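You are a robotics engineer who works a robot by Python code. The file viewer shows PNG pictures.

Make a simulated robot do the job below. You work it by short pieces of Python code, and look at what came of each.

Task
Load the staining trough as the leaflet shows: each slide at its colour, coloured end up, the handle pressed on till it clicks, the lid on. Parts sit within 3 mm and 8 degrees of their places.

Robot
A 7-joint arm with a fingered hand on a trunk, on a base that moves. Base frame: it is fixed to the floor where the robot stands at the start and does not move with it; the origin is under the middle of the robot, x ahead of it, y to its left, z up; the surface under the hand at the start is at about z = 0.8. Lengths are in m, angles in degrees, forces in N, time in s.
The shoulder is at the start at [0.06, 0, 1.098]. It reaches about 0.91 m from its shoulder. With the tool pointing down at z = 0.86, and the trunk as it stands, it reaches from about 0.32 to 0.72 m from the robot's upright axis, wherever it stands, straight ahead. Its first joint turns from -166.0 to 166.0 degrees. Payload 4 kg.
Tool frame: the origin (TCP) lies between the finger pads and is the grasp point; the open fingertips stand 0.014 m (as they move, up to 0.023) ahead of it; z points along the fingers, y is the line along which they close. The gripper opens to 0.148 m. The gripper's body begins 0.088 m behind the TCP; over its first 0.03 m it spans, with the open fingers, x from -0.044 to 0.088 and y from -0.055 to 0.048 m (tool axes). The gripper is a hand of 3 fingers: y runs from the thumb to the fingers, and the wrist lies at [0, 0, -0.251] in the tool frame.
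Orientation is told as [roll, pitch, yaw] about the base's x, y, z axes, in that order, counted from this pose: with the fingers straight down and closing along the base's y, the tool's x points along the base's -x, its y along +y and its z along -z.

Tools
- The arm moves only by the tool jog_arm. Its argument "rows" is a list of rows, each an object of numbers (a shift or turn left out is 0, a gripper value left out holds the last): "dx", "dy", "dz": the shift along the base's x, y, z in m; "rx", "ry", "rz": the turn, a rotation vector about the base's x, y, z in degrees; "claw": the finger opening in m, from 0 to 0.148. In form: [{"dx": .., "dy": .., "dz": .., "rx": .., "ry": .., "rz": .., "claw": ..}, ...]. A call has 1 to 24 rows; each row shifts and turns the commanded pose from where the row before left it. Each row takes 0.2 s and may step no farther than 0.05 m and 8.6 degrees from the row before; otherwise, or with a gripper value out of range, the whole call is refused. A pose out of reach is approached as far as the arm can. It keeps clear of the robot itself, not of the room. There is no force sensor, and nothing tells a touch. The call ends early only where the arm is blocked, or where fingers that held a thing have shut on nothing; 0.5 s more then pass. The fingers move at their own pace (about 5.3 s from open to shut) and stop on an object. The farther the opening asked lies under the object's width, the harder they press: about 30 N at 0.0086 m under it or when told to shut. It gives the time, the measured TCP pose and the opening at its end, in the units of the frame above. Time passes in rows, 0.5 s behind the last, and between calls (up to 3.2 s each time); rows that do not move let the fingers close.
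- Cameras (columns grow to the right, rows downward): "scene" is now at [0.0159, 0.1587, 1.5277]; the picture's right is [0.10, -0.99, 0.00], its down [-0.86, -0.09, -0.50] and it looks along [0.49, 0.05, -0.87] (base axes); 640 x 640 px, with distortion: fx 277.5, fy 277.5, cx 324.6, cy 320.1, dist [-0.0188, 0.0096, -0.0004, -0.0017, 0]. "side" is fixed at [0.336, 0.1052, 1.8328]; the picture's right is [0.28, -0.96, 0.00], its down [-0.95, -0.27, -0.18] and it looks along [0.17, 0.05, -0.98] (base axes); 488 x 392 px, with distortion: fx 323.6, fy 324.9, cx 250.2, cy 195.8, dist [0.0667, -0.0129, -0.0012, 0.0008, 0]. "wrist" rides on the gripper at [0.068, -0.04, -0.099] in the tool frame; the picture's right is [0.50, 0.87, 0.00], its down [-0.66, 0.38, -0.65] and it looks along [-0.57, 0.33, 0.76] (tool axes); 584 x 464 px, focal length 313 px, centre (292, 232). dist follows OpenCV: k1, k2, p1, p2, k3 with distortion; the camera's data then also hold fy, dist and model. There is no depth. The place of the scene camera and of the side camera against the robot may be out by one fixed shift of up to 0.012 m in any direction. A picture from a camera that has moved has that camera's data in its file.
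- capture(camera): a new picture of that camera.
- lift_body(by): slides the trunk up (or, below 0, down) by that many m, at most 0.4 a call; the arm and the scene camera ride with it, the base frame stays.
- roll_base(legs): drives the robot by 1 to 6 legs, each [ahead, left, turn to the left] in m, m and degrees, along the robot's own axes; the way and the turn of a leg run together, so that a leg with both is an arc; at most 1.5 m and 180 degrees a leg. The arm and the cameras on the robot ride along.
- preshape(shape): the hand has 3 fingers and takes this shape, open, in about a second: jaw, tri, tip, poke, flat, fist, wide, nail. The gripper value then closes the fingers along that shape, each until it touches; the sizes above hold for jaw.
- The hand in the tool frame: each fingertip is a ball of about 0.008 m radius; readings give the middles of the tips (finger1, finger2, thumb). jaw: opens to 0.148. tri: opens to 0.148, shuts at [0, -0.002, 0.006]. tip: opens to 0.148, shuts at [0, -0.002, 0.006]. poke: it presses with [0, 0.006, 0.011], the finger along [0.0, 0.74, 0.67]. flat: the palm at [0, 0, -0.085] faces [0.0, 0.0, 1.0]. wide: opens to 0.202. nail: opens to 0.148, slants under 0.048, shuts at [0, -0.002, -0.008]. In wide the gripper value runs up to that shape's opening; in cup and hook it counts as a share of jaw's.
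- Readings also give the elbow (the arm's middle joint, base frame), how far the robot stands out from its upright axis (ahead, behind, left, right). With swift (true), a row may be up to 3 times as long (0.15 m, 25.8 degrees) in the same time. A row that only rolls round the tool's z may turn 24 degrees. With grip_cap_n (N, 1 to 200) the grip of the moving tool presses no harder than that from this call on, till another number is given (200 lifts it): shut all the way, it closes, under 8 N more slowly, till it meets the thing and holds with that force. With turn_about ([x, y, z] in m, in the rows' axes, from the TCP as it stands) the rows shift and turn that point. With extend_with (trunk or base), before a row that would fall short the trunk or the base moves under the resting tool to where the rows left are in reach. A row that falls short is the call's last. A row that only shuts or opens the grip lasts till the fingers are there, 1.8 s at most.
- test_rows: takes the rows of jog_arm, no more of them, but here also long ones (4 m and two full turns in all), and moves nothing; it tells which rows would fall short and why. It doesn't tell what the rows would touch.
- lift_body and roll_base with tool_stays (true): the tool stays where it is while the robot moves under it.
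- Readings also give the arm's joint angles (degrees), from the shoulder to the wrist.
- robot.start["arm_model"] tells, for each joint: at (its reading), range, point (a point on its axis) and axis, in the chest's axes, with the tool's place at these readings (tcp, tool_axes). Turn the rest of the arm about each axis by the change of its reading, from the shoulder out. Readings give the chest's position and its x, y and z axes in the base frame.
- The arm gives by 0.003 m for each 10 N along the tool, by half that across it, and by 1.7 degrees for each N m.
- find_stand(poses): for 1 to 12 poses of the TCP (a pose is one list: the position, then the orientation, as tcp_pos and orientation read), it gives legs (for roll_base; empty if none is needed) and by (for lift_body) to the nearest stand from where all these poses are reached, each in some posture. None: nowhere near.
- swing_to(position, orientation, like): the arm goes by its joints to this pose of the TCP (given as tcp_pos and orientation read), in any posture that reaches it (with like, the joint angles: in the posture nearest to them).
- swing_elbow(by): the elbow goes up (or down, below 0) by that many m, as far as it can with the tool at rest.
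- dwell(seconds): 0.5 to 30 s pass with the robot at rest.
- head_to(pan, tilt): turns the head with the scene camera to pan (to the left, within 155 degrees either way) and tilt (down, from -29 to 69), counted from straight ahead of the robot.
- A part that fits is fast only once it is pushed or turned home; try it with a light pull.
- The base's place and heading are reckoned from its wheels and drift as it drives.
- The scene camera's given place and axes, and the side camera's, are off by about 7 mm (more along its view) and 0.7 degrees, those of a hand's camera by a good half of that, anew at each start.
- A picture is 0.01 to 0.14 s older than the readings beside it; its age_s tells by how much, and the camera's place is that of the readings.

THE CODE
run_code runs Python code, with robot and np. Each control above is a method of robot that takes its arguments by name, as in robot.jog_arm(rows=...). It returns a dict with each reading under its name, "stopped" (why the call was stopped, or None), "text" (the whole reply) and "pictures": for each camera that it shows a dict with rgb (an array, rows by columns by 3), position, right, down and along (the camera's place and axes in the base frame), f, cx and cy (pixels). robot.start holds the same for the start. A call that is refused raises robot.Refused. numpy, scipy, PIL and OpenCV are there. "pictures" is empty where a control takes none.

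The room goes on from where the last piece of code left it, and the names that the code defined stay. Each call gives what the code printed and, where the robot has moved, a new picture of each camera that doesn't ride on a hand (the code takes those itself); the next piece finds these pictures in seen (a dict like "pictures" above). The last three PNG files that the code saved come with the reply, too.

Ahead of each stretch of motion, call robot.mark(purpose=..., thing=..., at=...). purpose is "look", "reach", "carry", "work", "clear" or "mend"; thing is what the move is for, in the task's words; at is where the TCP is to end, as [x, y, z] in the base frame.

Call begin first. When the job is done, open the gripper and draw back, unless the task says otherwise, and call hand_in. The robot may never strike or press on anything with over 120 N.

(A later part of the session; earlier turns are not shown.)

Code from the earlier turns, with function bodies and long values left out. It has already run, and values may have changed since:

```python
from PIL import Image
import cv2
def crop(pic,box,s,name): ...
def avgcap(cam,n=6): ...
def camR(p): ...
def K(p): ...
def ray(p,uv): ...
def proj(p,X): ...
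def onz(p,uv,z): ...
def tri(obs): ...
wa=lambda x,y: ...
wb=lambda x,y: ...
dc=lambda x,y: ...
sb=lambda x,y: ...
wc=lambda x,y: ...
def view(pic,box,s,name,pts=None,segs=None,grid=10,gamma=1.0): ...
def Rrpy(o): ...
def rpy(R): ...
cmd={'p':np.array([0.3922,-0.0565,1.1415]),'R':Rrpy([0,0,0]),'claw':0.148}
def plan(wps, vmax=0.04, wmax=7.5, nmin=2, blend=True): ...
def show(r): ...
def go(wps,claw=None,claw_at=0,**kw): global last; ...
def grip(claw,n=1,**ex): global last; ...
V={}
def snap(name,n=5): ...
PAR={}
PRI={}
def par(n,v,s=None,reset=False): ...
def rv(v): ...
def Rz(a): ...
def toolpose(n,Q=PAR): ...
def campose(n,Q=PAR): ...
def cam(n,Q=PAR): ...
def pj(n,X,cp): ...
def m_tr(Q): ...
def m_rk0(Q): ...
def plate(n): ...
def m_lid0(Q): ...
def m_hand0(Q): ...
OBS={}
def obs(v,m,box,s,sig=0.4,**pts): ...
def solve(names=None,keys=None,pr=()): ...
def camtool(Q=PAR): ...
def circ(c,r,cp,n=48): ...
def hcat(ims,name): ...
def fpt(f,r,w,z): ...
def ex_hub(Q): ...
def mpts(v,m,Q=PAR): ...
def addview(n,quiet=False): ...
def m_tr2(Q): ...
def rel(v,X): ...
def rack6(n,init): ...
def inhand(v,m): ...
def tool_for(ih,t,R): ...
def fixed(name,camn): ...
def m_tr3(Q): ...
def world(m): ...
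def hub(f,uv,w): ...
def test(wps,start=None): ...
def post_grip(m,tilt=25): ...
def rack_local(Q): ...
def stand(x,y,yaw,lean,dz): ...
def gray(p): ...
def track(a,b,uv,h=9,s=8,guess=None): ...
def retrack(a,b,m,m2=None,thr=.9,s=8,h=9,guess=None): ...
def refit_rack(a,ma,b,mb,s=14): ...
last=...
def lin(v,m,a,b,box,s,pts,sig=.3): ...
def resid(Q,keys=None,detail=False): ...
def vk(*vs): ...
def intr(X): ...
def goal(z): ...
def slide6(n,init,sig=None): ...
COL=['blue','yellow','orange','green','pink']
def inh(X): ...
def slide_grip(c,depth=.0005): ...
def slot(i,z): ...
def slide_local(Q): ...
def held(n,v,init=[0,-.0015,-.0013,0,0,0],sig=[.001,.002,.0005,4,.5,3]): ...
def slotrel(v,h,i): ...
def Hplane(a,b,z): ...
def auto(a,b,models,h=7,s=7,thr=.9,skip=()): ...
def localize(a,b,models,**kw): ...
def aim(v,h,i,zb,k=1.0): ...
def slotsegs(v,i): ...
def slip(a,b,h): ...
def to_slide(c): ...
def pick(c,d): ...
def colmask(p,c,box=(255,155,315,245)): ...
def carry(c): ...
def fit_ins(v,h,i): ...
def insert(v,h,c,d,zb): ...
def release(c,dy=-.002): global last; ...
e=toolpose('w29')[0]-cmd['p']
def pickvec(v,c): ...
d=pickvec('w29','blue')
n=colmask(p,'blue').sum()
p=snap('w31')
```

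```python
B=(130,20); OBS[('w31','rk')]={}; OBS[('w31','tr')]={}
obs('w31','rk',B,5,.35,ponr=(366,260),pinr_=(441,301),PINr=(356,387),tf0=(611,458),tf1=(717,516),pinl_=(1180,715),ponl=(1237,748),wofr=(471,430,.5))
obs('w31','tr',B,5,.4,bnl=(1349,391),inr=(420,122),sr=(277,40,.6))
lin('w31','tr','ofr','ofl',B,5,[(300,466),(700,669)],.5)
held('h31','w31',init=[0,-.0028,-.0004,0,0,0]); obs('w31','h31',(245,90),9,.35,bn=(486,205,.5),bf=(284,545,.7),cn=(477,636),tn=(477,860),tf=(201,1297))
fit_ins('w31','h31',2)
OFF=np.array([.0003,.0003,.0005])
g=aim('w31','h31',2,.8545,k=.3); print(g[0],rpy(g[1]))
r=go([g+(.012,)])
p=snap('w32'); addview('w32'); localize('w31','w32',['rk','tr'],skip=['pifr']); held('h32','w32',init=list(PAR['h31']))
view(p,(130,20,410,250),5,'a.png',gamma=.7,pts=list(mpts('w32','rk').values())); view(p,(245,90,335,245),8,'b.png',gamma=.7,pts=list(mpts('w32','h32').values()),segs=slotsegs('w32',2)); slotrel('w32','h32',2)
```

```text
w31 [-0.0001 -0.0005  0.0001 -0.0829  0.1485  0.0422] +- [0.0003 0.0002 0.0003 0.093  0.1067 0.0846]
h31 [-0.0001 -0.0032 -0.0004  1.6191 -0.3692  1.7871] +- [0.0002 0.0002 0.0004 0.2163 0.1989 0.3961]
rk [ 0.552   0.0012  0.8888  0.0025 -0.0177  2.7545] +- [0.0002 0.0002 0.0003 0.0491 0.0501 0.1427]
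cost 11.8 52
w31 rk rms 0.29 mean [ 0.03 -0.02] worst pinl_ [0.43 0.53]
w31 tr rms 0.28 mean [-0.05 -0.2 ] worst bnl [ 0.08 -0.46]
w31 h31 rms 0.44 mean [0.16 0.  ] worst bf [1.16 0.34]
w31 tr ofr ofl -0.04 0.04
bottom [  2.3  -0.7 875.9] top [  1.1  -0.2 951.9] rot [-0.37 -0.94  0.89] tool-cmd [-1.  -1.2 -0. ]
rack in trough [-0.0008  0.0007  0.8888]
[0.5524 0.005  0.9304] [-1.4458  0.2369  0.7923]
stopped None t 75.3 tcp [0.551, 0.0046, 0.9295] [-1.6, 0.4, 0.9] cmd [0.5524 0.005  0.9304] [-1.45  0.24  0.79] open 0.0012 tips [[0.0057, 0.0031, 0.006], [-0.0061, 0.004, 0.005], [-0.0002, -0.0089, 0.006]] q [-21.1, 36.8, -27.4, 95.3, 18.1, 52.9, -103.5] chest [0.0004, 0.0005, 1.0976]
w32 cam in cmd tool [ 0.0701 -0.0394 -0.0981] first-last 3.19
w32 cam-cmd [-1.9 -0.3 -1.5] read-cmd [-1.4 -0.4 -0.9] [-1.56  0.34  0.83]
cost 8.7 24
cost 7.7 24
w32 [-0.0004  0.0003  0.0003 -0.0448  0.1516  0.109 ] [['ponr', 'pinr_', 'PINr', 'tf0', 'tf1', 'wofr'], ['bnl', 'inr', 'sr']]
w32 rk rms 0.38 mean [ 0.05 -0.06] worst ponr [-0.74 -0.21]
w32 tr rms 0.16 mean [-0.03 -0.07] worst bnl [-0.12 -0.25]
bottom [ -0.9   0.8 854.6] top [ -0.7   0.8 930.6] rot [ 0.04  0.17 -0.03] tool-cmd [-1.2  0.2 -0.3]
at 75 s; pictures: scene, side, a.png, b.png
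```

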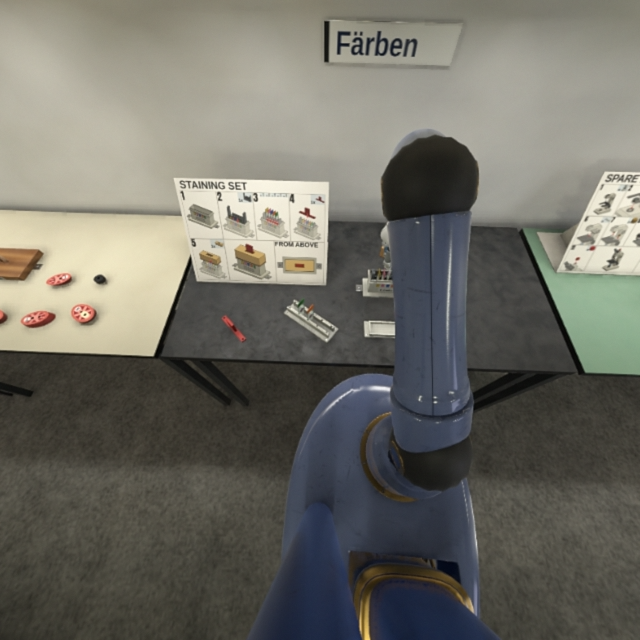

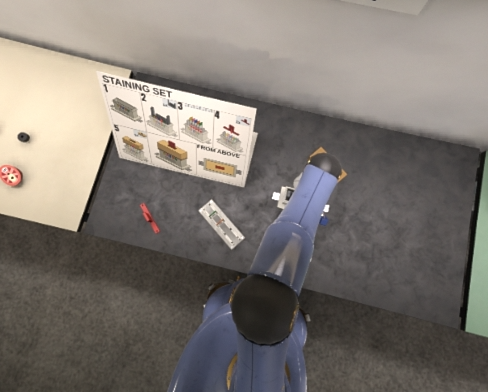

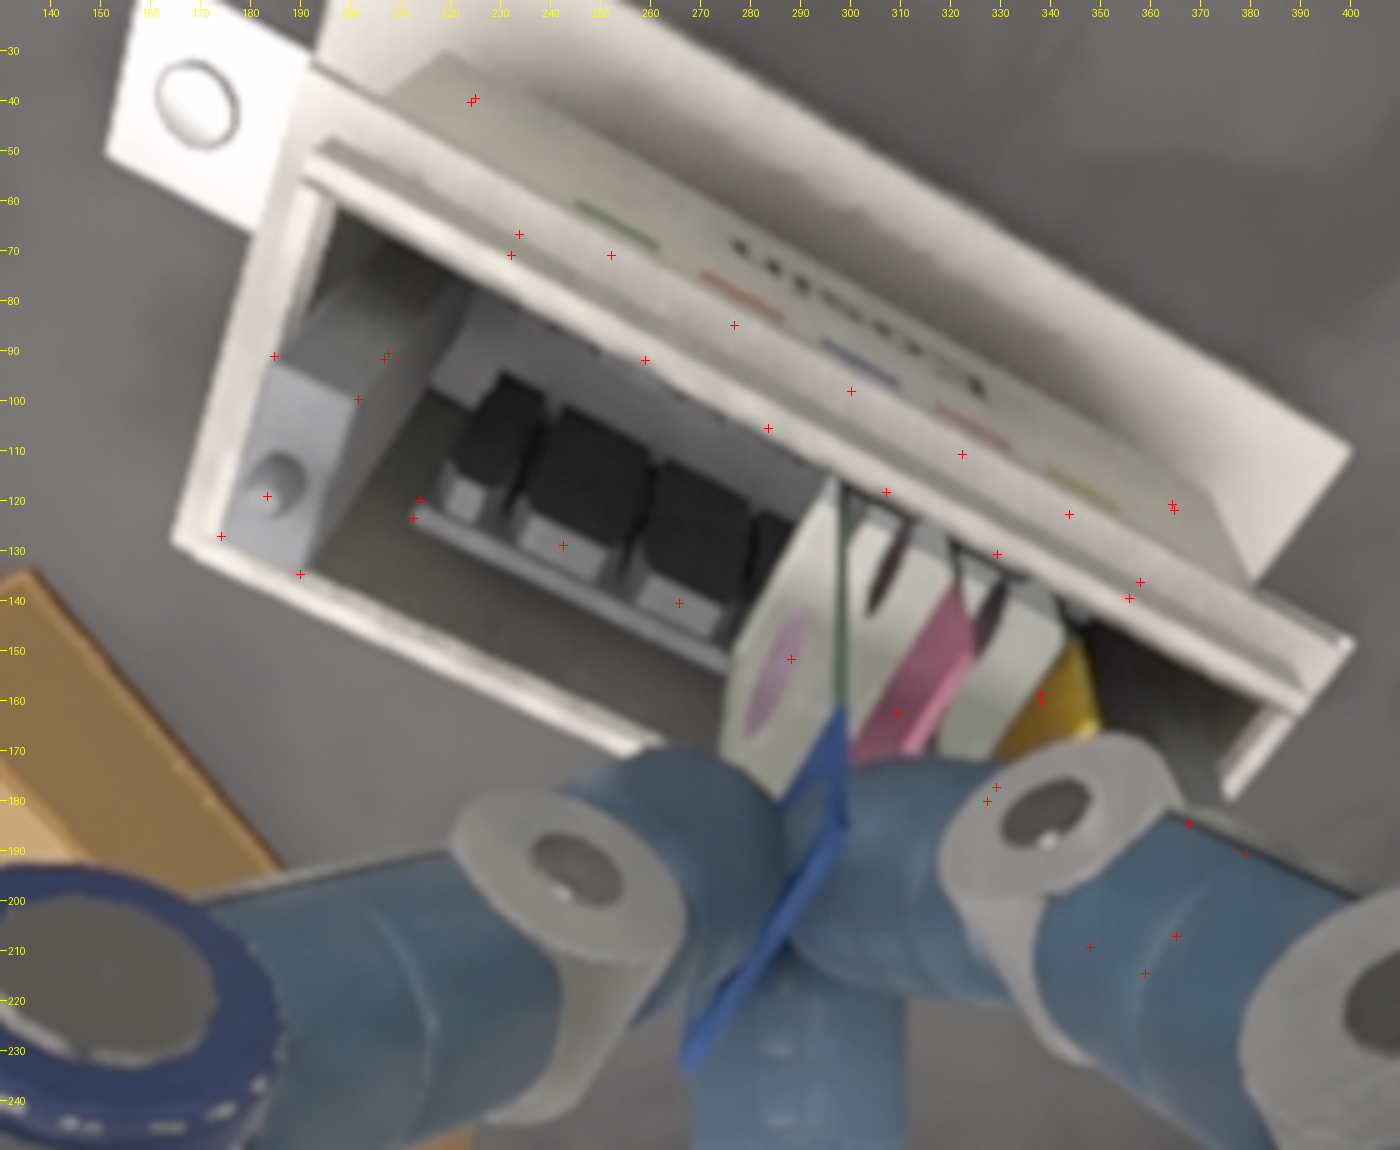

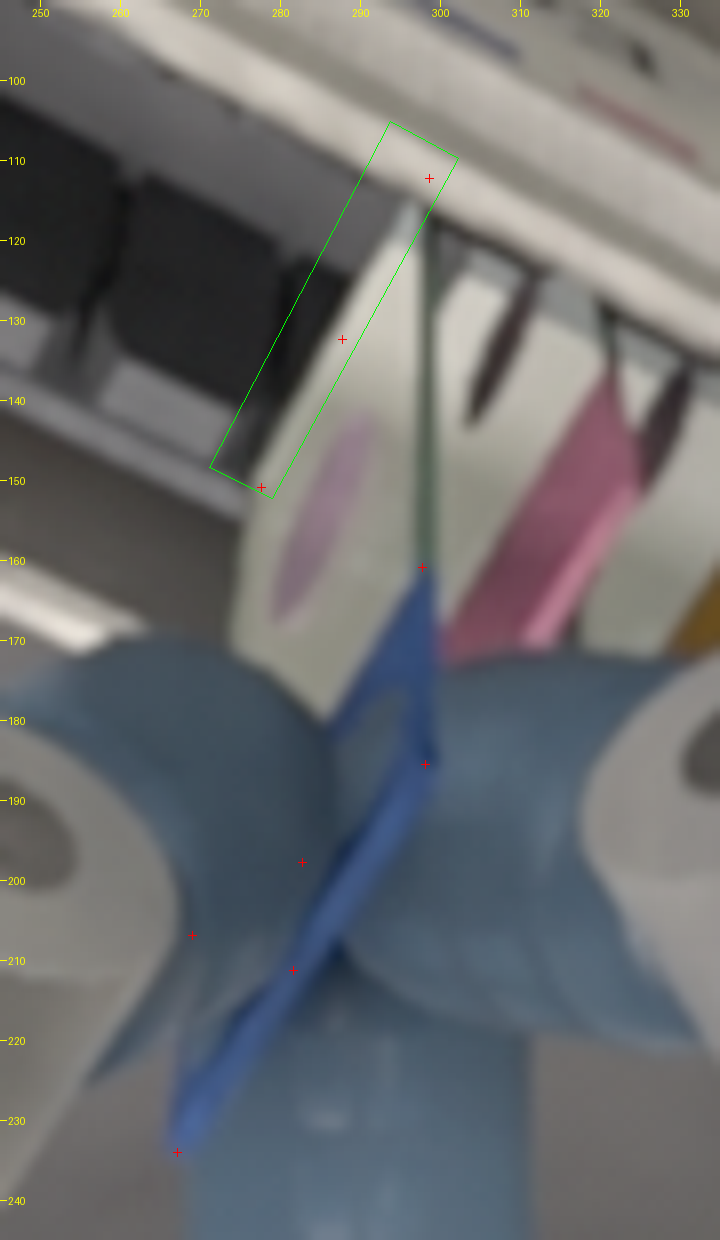

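```python
def insert(v,h,c,d,zb,zend=.8165):
    p0=cmd['p']+np.array([d[0],d[1],0])
    go([(p0+[0,0,-.001],None,.002),(p0+[0,0,.8445-zb],None,.005)])
    p=snap(v+'a'); addview(v+'a'); ok=False
    if slip(v,v+'a',h)<3:
        go([(p0+[0,-.0004,zend-zb],None,.010)])
        p=snap(v+'b'); addview(v+'b'); ok=slip(v,v+'b',h)<3
    view(p,(190,80,370,260),4,'a.png',gamma=.7,pts=list(mpts(v,h).values())); return ok
if insert('w32','h32','blue',[.0005,-.0005],.8546):
    i1=Image.open('a.png').copy()
    release('blue',dy=-.0015)
    p=snap('w33'); addview('w33'); hcat([i1,view(p,(190,80,370,260),4,'a.png',gamma=.7)],'a.png')
    if last['opening']>.009:
        to_slide('orange')
        p=snap('w34'); addview('w34'); view(p,(120,0,460,260),4,'b.png',gamma=.8,pts=[u for c in ['orange','green'] for k,u in mpts('w34',c).items() if k in('tn','tf')]+list(mpts('w34','hold').values()))
        view(p,(250,120,330,220),8,'c.png',gamma=.8)
```

```text
stopped None t 76.4 tcp [0.5517, 0.0027, 0.9193] [-1.7, 0.2, 0.8] cmd [0.5529 0.0045 0.9203] [-1.45  0.24  0.79] open 0.0008 tips [[0.0076, 0.0036, 0.0059], [-0.0059, 0.0042, 0.0072], [-0.0002, -0.0089, 0.006]] q [-20.5, 37.8, -26.8, 95.5, 18.6, 51.5, -104.0] chest [0.0003, 0.0005, 1.0976]
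w32a cam in cmd tool [ 0.0701 -0.0405 -0.098 ] first-last 4.0
w32a cam-cmd [-1.9 -1.3 -1.6] read-cmd [-1.2 -1.8 -1. ] [-1.59  0.27  0.81]
slip px [[0.0, -1.6], [3.0, 5.0], [1.8, -1.4]]
at 76 s; pictures: scene, side, a.png
```

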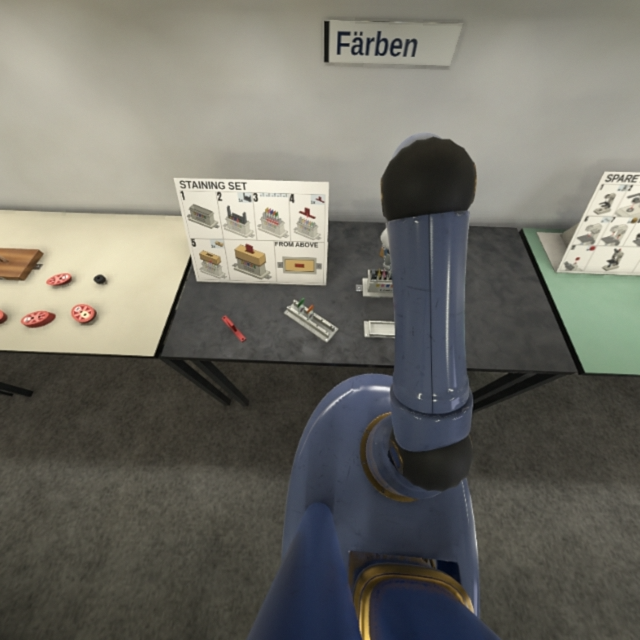

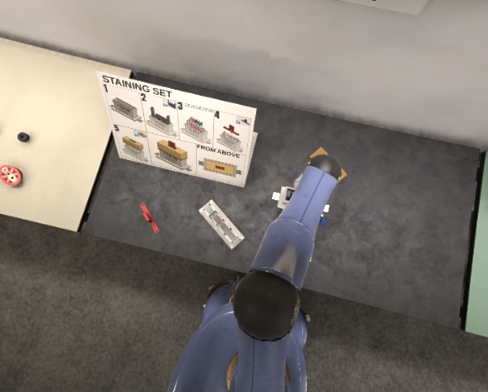

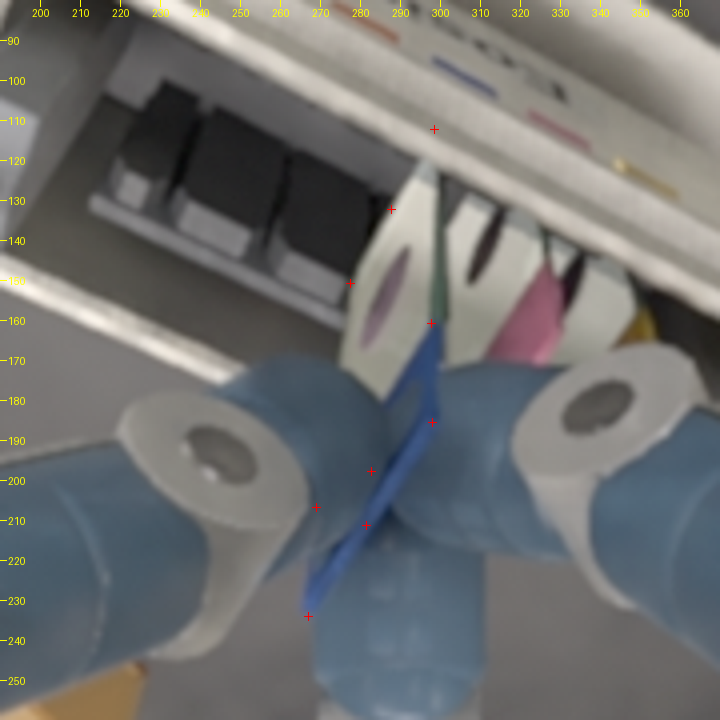

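```python
def slip(a,b,h):
    u=mpts(a,h); out=[]
    def ch(n): f=V[n]['fl'].astype(np.float32)+8; return (f/f.sum(2,keepdims=True)).astype(np.float32)
    A,Bm=ch(a),ch(b); hh,s=6,8
    for k in ['tn','tf']:
        c=(float(u[k][0]-.5),float(u[k][1]-.5)); Tm=cv2.getRectSubPix(A,(2*hh+1,)*2,c); S=cv2.getRectSubPix(Bm,(2*(hh+s)+1,)*2,c)
        m=cv2.matchTemplate(cv2.resize(S,None,fx=5,fy=5,interpolation=cv2.INTER_CUBIC),cv2.resize(Tm,None,fx=5,fy=5,interpolation=cv2.INTER_CUBIC),cv2.TM_CCOEFF_NORMED)
        j,i=np.unravel_index(m.argmax(),m.shape); out.append([i/5-s,j/5-s])
    out=np.array(out); print('slip px',out.round(1).tolist()); return np.abs(out).max()
ims=[view(V[n],(255,100,325,245),6,'a.png',gamma=.7) for n in ['w32','w32a']]
if slip('w32','w32a','h32')<3:
    go([(cmd['p']+[0,0,-.028],None,.010)])
    p=snap('w32b'); addview('w32b'); slip('w32','w32b','h32'); ims.append(view(p,(255,100,325,245),6,'a.png',gamma=.7))
hcat(ims,'a.png')
```

```text
slip px [[0.0, -1.0], [-0.4, -1.0]]
stopped None t 77.7 tcp [0.5525, 0.0032, 0.8917] [-1.7, 0.2, 0.8] cmd [0.5529 0.0045 0.8923] [-1.45  0.24  0.79] open 0.0008 tips [[0.0076, 0.0036, 0.0059], [-0.0059, 0.0042, 0.0072], [-0.0002, -0.0089, 0.006]] q [-19.4, 40.5, -25.2, 96.2, 19.6, 48.1, -104.6] chest [0.0002, 0.0005, 1.0976]
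w32b cam in cmd tool [ 0.0687 -0.0406 -0.0981] first-last 7.57
w32b cam-cmd [-0.5 -1.3 -1.4] read-cmd [-0.4 -1.3 -0.6] [-1.59  0.25  0.82]
slip px [[-0.2, -1.4], [-0.2, -0.8]]
at 78 s; pictures: scene, side, a.png
```

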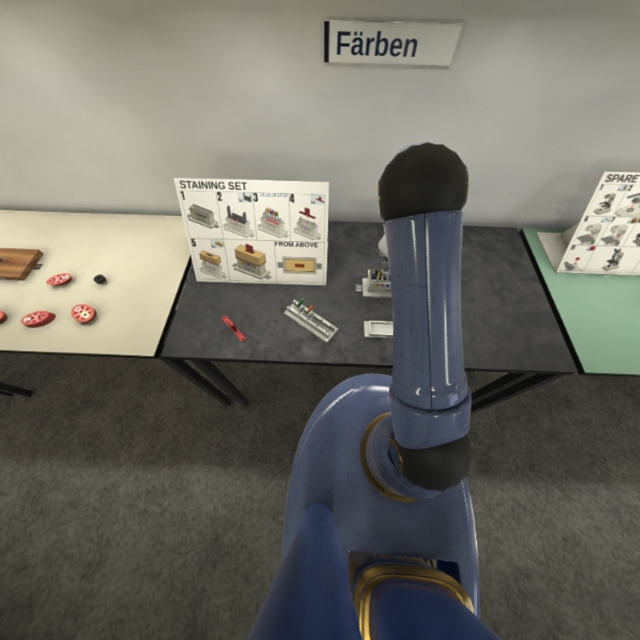

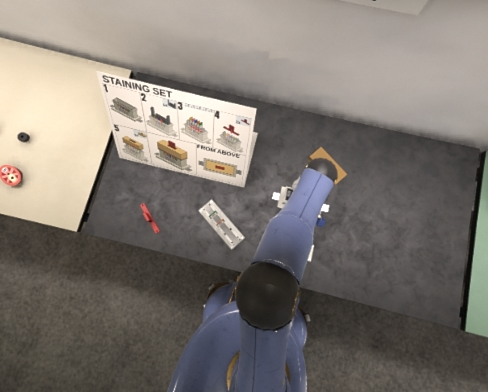

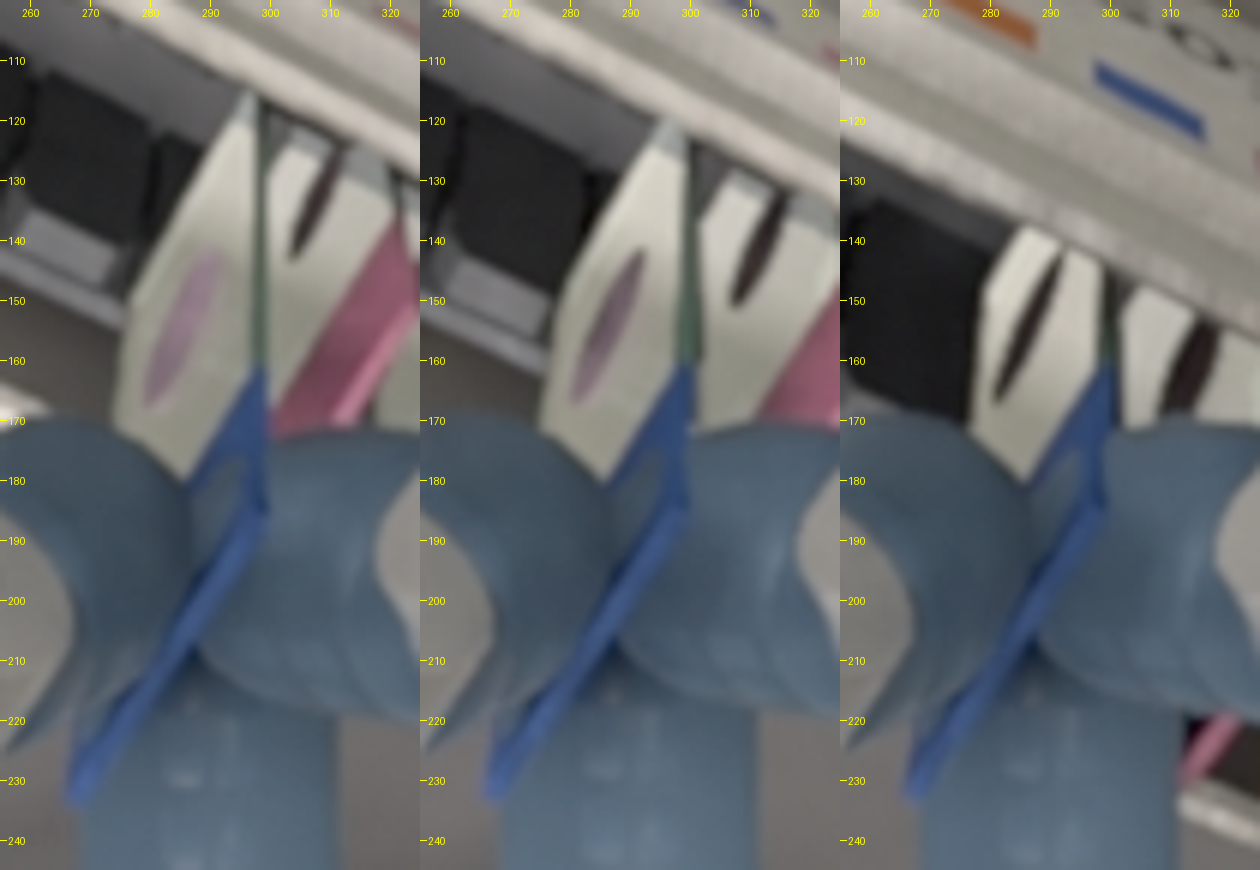

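```python
release('blue',dy=-.0015)
p=snap('w33'); addview('w33'); view(p,(190,80,370,260),4,'a.png',gamma=.7)
if last['opening']>.009:
    to_slide('orange')
    p=snap('w34'); addview('w34'); view(p,(120,0,460,260),4,'b.png',gamma=.8,pts=[u for c in ['orange','green'] for k,u in mpts('w34',c).items() if k in('tn','tf')]+list(mpts('w34','hold').values()))
    view(p,(250,120,330,220),8,'c.png',gamma=.8)
```

```text
stopped None t 79.7 tcp [0.5512, 0.002, 0.8931] [-1.7, 0.2, 0.8] cmd [0.5529 0.003  0.8943] [-1.45  0.24  0.79] open 0.0111 tips [[0.0133, 0.0068, 0.0064], [-0.011, 0.0067, 0.004], [0.0001, -0.0132, 0.007]] q [-20.2, 40.5, -26.6, 96.2, 20.6, 48.5, -105.5] chest [-0.0012, -0.0004, 1.0985]
w33 cam in cmd tool [ 0.0689 -0.0405 -0.0999] first-last 7.25
w33 cam-cmd [-0.8 -1.1  0.3] read-cmd [-1.7 -1.  -1.2] [-1.57  0.28  0.82]
stopped None t 82.3 tcp [0.4098, 0.2223, 0.9037] [0.2, 0.1, -32.1] cmd [0.4121 0.2255 0.9058] [  0.     0.   -32.12] open 0.0191 tips [[0.0151, 0.0084, 0.0057], [-0.015, 0.0088, 0.0055], [0.0, -0.0167, 0.0056]] q [-59.6, 30.3, -33.2, 114.6, 24.4, 41.9, -46.4] chest [-0.0012, -0.0004, 1.0983]
w34 cam in cmd tool [ 0.0689 -0.0433 -0.0973] first-last 1.29
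w34 cam-cmd [-2.3 -2.7 -2. ] read-cmd [-2.3 -3.2 -2.1] [  0.09   0.04 -32.08]
at 82 s; pictures: scene, side, a.png, b.png, c.png
```

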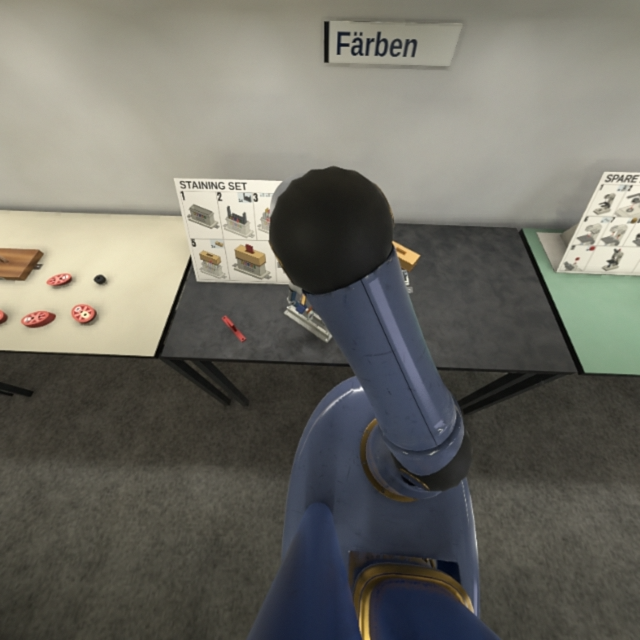

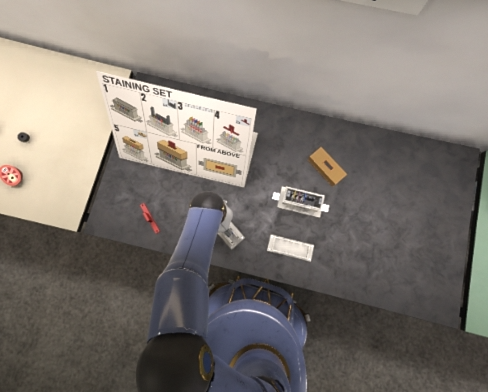

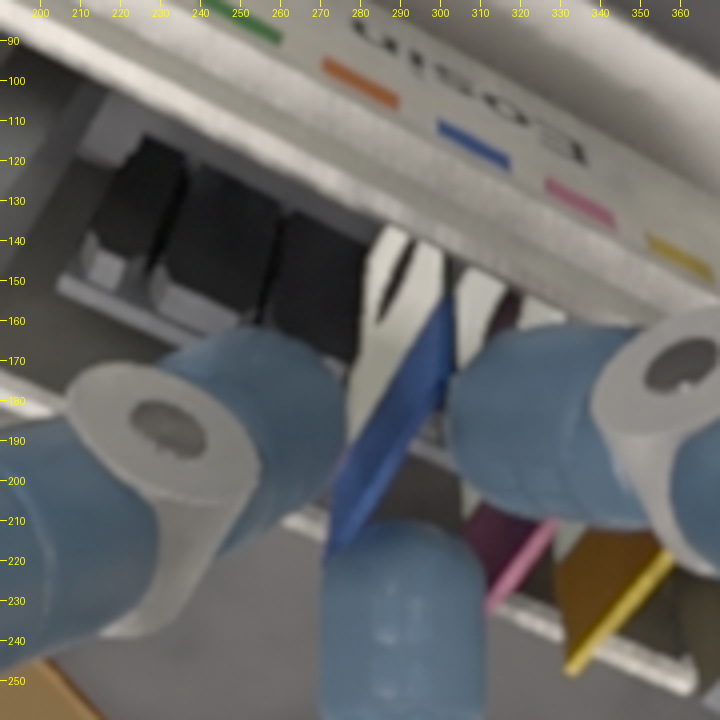

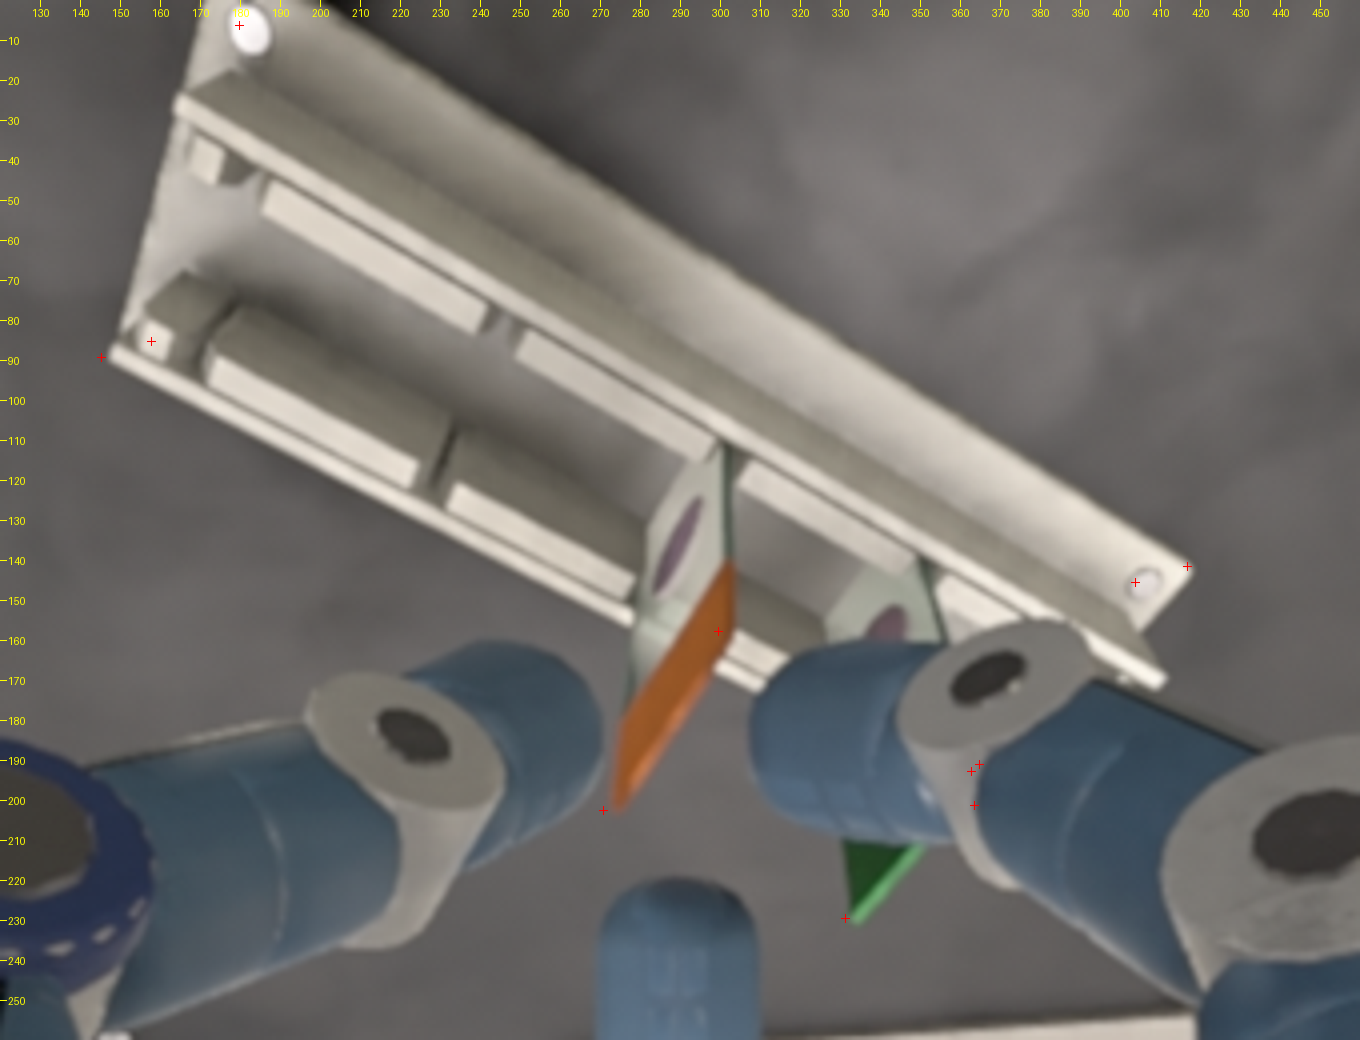

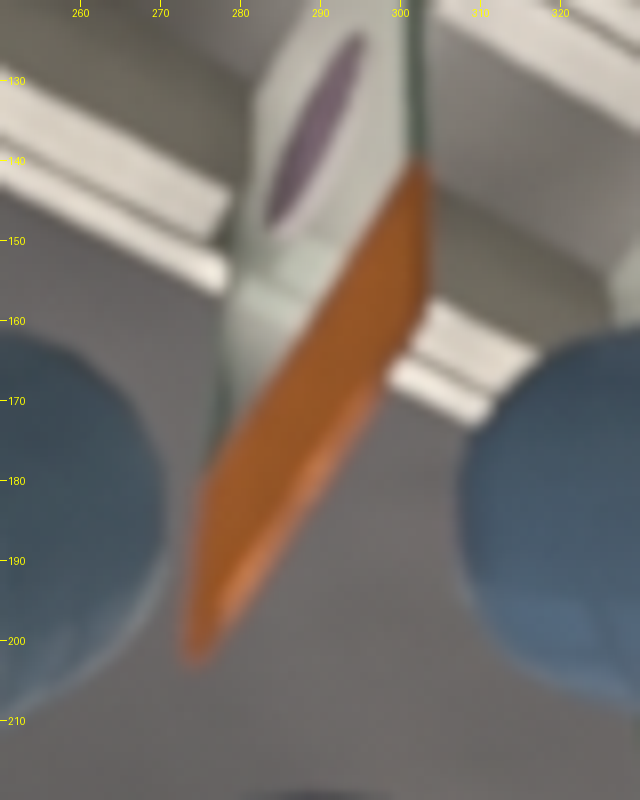

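```python
PRI['w34']=(np.zeros(6),np.array([.0012]*3+[.1]*3))
obs('w34','orange',(250,120),8,.4,tn=(418,299),tf=(193,667),cn=(416,156)); obs('w34','hold',(120,0),4,.4,snr=(250,29),nl=(1196,568),snl=(1144,583)); obs('w34','green',(120,0),4,.4,tf=(855,923))
solve(names=['w34'],keys=vk('w34'),pr='all'); print(rel('w34',PAR['orange'][:3]),toolpose('w34')[0]-cmd['p'])
d=pickvec('w34','orange'); print(d)
pick('orange',d); p=snap('w35'); addview('w35'); n=colmask(p,'orange').sum(); print(n); view(p,(245,90,335,245),6,'c.png',gamma=.7)
if n>150:
    carry('orange'); p=snap('w36'); addview('w36'); localize('w31','w36',['rk','tr'],skip=['pifr'])
    view(p,(150,20,430,250),5,'a.png',gamma=.7,pts=list(mpts('w36','rk').values())); view(p,(245,90,345,245),9,'b.png',gamma=.7)
```

```text
w34 [-0.0002 -0.0012 -0.0001 -0.0576  0.0523 -0.0694] +- [0.0002 0.0001 0.0003 0.0766 0.0902 0.0721]
cost 8.1 20
[ 0.0003 -0.0012  0.0217] [-0.0014 -0.0026 -0.0011]
[0.0002 0.0016 0.0218]
stopped None t 83.3 tcp [0.4108, 0.2254, 0.8834] [0.1, 0.0, -32.1] cmd [0.4129 0.227  0.884 ] [  0.     0.   -32.12] open 0.0191 tips [[0.0151, 0.0084, 0.0057], [-0.015, 0.0088, 0.0055], [0.0, -0.0167, 0.0056]] q [-58.1, 33.1, -31.0, 114.5, 26.3, 39.3, -47.5] chest [-0.0011, -0.0002, 1.0983]
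stopped None t 84.9 tcp [0.4107, 0.2252, 0.8836] [0.1, 0.0, -32.1] cmd [0.4129 0.227  0.884 ] [  0.     0.   -32.12] open 0.0 tips [[0.0061, 0.0049, 0.0063], [-0.007, 0.0049, 0.0055], [0.0005, -0.0082, 0.0067]] q [-58.1, 33.1, -31.0, 114.5, 26.3, 39.3, -47.5] chest [-0.0012, -0.0002, 1.0983]
w35 cam in cmd tool [ 0.0683 -0.0424 -0.0981] first-last 4.15
w35 cam-cmd [-1.4 -2.5 -1.2] read-cmd [-2.2 -1.8 -0.4] [  0.02  -0.   -32.11]
447
stopped None t 87.9 tcp [0.5509, -0.0128, 0.9504] [-2.0, -0.6, 2.3] cmd [ 0.5534 -0.0105  0.9514] [-1.79 -0.72  2.27] open 0.0 tips [[0.0061, 0.0049, 0.0063], [-0.0057, 0.0049, 0.0062], [0.0005, -0.0082, 0.0067]] q [-22.3, 35.0, -31.5, 95.3, 19.3, 54.6, -107.8] chest [0.0005, 0.0006, 1.0974]
w36 cam in cmd tool [ 0.0701 -0.0414 -0.0985] first-last 1.02
w36 cam-cmd [-2.  -2.4 -1.1] read-cmd [-2.5 -2.3 -1. ] [-1.92 -0.61  2.25]
cost 39.3 22
cost 13.2 20
w36 [-0.001  -0.0013 -0.0001  0.0339  0.1169  0.0046] [['pinr_', 'tf0', 'pinl_', 'ponl'], ['bnl', 'inr', 'sr']]
w36 rk rms 0.53 mean [-0.29 -0.14] worst ponl [-0.88  0.07]
w36 tr rms 0.49 mean [0.58 0.1 ] worst inr [0.77 0.57]
at 88 s; pictures: scene, side, c.png, a.png, b.png
```

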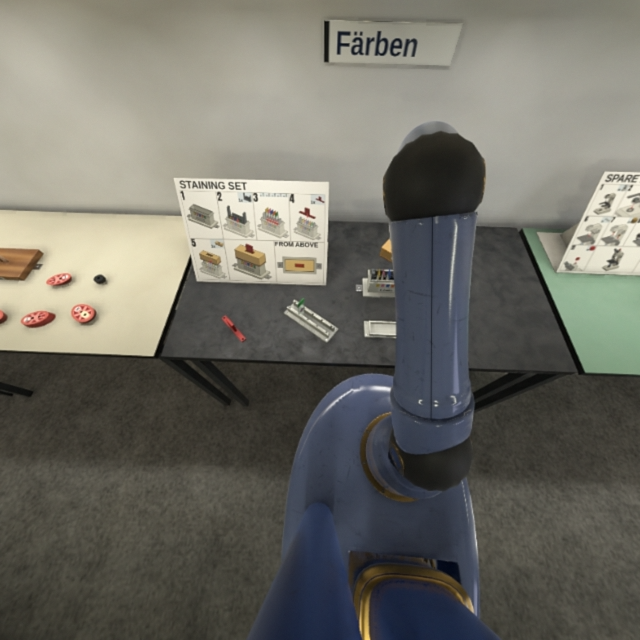

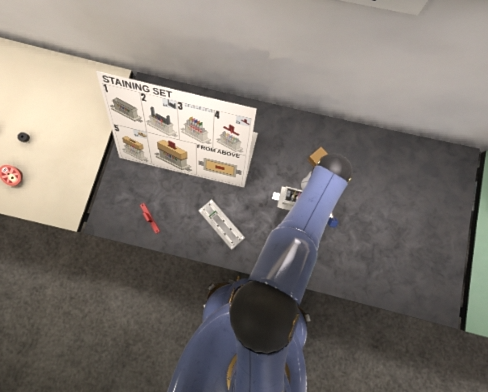

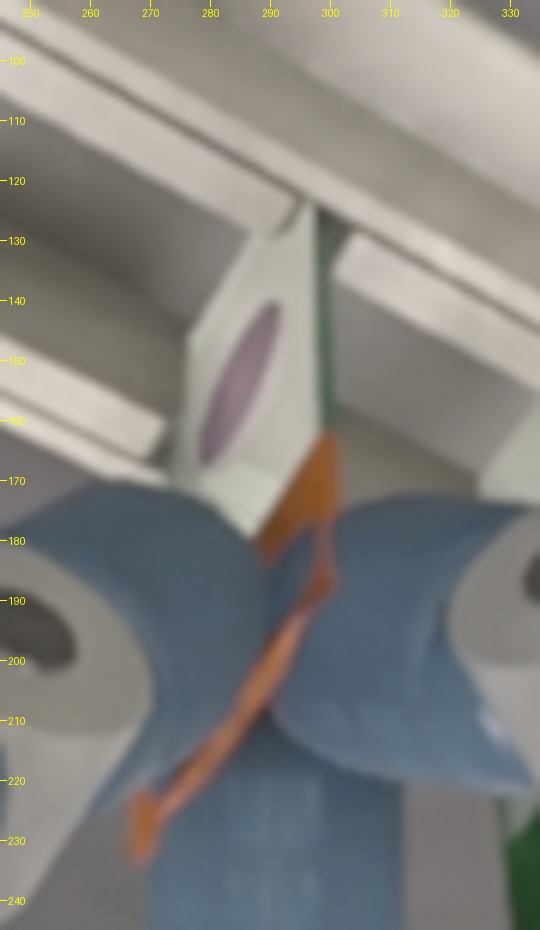

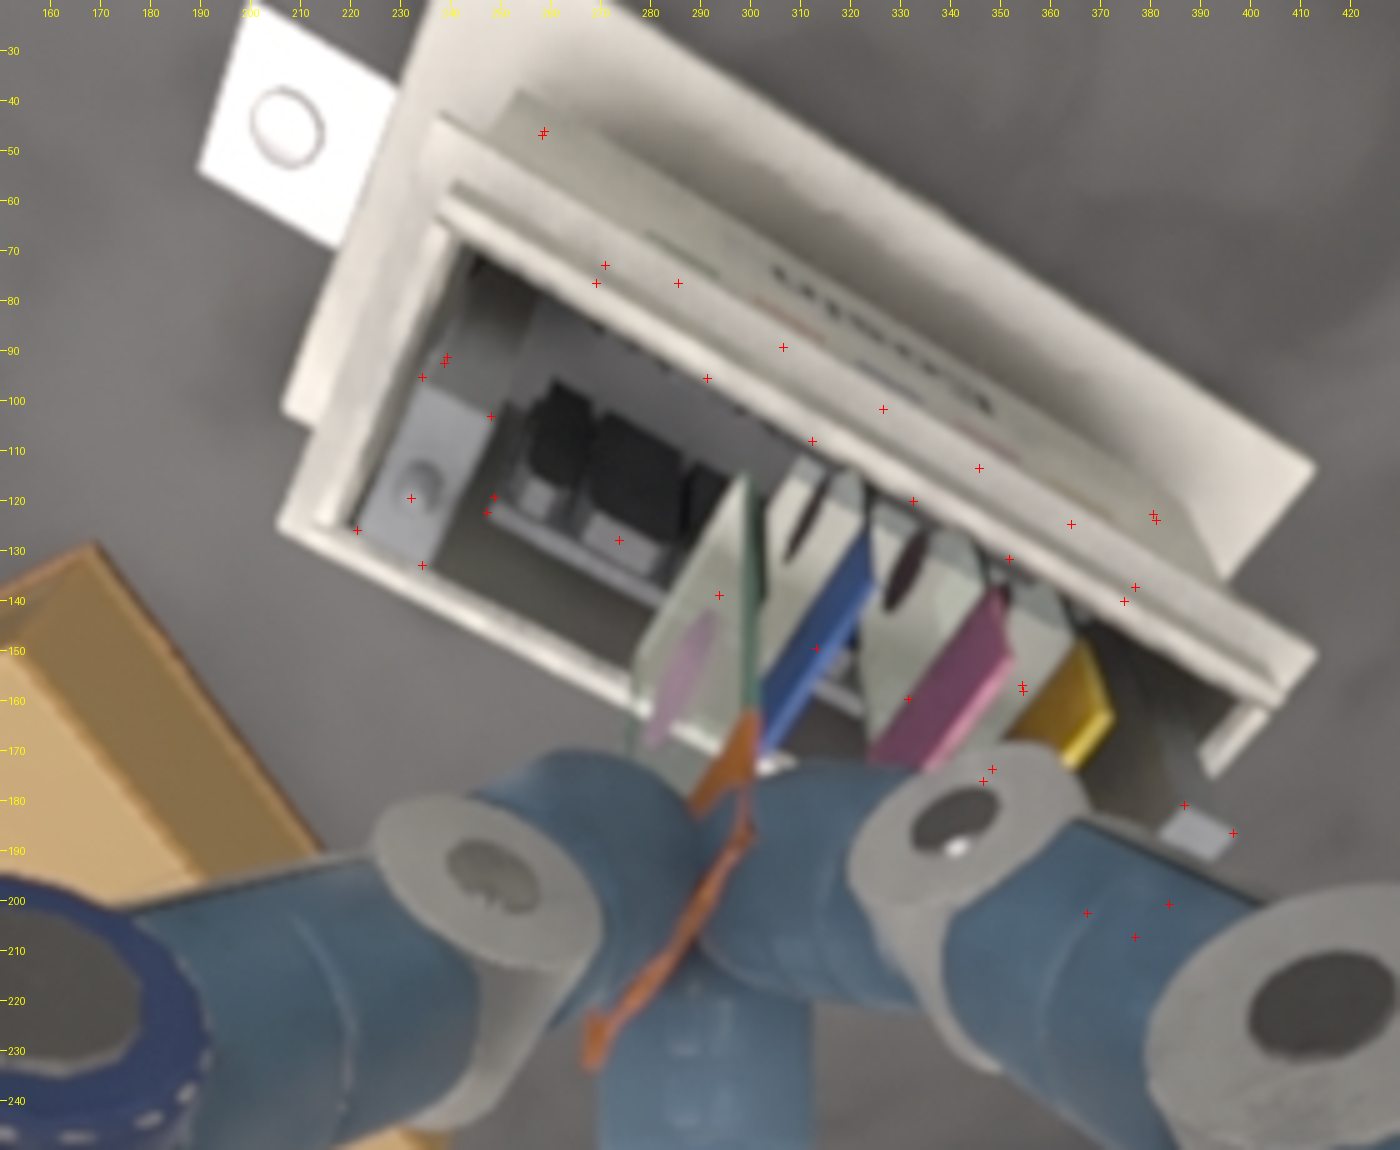

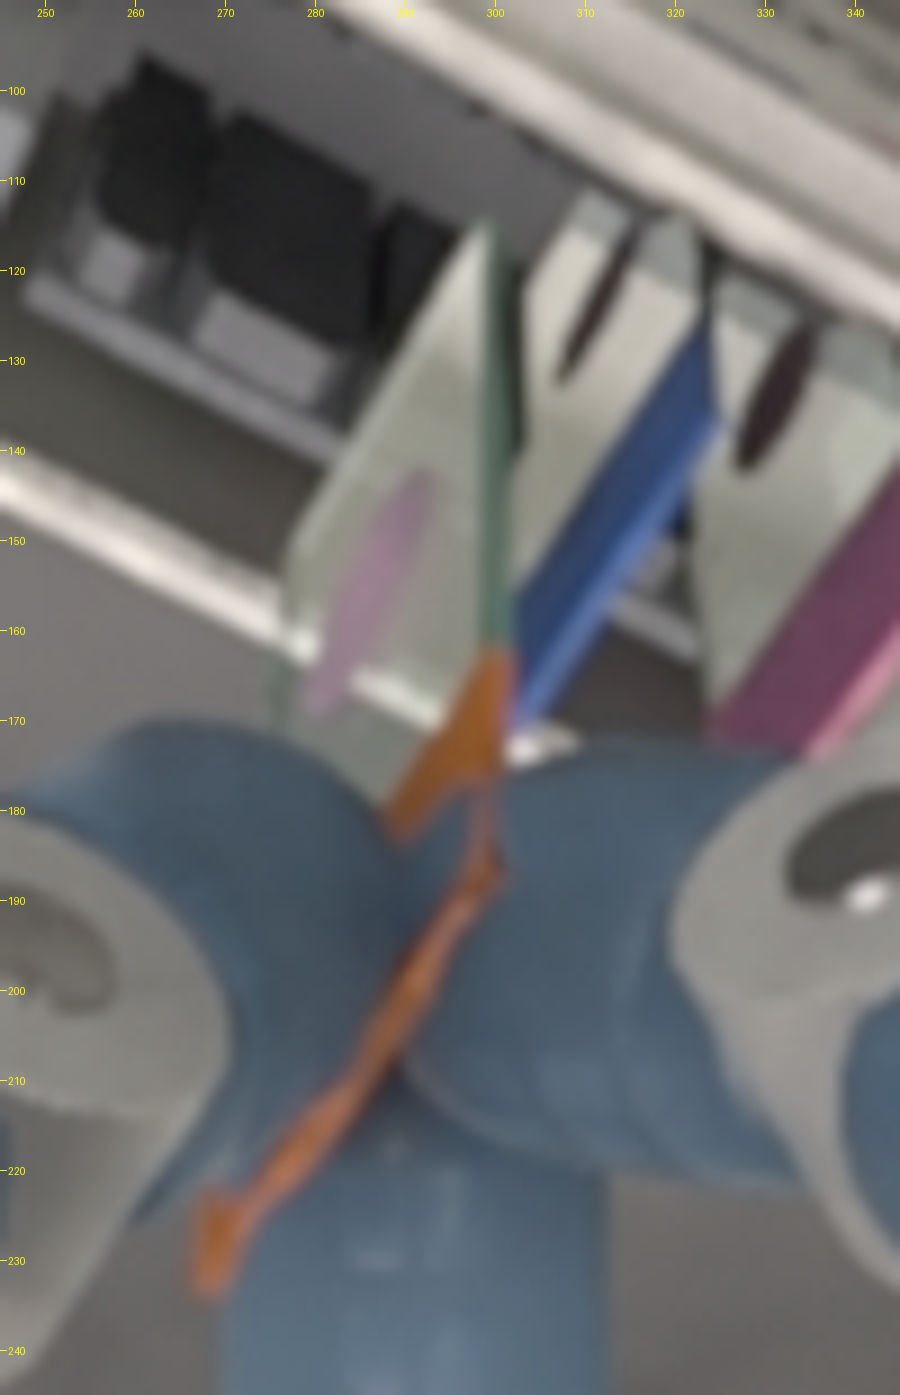

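```python
B=(150,20); OBS[('w36','rk')]={}; OBS[('w36','tr')]={}
obs('w36','rk',B,5,.35,ponr=(425,380),pinr_=(495,416),pifr=(425,567,.5),pofr=(356,531,.5),PINr=(411,498,.5),tf0=(620,541),pinl_=(1187,806),ponl=(1237,833),wofr=(486,514,.5))
obs('w36','tr',B,5,.4,bnl=(1318,467),inr=(459,237),sr=(287,128,.5),lnl=(1319,653),bfr=(280,409),lnr=(438,114,.6))
lin('w36','tr','ofr','ofl',B,5,[(330,558),(620,708)],.5)
held('h36','w36',init=[0,-.0024,.0006,0,0,0]); obs('w36','h36',(245,90),9,.35,bn=(494,219,.5),bf=(287,553,.7),cn=(495,647),tn=(490,866,.5),tf=(205,1294))
fit_ins('w36','h36',1)
OFF=np.array([.0006,.0005,.0005])
g=aim('w36','h36',1,.8545,k=.2); print(g[0],rpy(g[1]))
r=go([g+(.012,)])
p=snap('w37'); addview('w37'); localize('w36','w37',['rk','tr'],skip=['pifr','pofr']); held('h37','w37',init=list(PAR['h36']))
view(p,(150,20,430,250),5,'a.png',gamma=.7,pts=list(mpts('w37','rk').values())); view(p,(245,90,335,245),8,'b.png',gamma=.7,pts=list(mpts('w37','h37').values()),segs=slotsegs('w37',1)); slotrel('w37','h37',1)
```

```text
w36 [-0.0013 -0.0009 -0.0002  0.013   0.0474  0.0069] +- [0.0002 0.0002 0.0003 0.0832 0.0868 0.0703]
h36 [-0.0005 -0.0024  0.0005  1.667  -0.5741  0.1651] +- [0.0003 0.0002 0.0004 0.2276 0.2152 0.4639]
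rk [ 0.5516  0.0018  0.8889 -0.0072 -0.0082  2.8428] +- [0.0002 0.0002 0.0003 0.0495 0.0495 0.1295]
cost 12.6 60
w36 rk rms 0.3 mean [ 0.09 -0.  ] worst wofr [ 0.56 -0.2 ]
w36 tr rms 0.33 mean [-0.07 -0.02] worst lnr [-0.61 -0.54]
w36 h36 rms 0.44 mean [ 0.24 -0.01] worst bf [0.93 0.19]
w36 tr ofr ofl 0.19 0.18
bottom [  0.7  -2.  874.3] top [ -0.8  -1.7 950.2] rot [-0.24 -1.13 -0.41] tool-cmd [-2.4 -2.1 -0.7]
rack in trough [-0.0012  0.0013  0.8889]
[ 0.5527 -0.01    0.9315] [-1.5597  0.4128  2.6759]
stopped None t 88.9 tcp [0.5512, -0.0116, 0.9309] [-1.5, 0.4, 2.7] cmd [ 0.5527 -0.01    0.9315] [-1.56  0.41  2.68] open 0.0 tips [[0.0061, 0.0049, 0.0063], [-0.0057, 0.0049, 0.0062], [0.0005, -0.0082, 0.0067]] q [-21.0, 37.4, -30.0, 94.9, 20.2, 53.6, -108.8] chest [0.0004, 0.0007, 1.0974]
w37 cam in cmd tool [ 0.069  -0.0419 -0.0977] first-last 8.39
w37 cam-cmd [-0.6 -2.5 -1.6] read-cmd [-1.5 -1.6 -0.6] [-1.54  0.44  2.68]
cost 12.9 28
cost 12.2 28
w37 [-0.     -0.0001  0.0002 -0.0052  0.0257  0.0901] [['ponr', 'pinr_', 'PINr', 'tf0', 'wofr'], ['bnl', 'inr', 'sr', 'lnl', 'bfr', 'lnr']]
w37 rk rms 0.5 mean [0.25 0.05] worst wofr [ 0.84 -0.21]
w37 tr rms 0.48 mean [-0.16 -0.12] worst lnr [-0.99 -0.93]
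bottom [  0.5  -0.2 854.7] top [  0.4  -0.3 930.7] rot [ 0.13 -0.11  0.1 ] tool-cmd [-0.6 -1.1 -0.4]
at 89 s; pictures: scene, side, a.png, b.png
```

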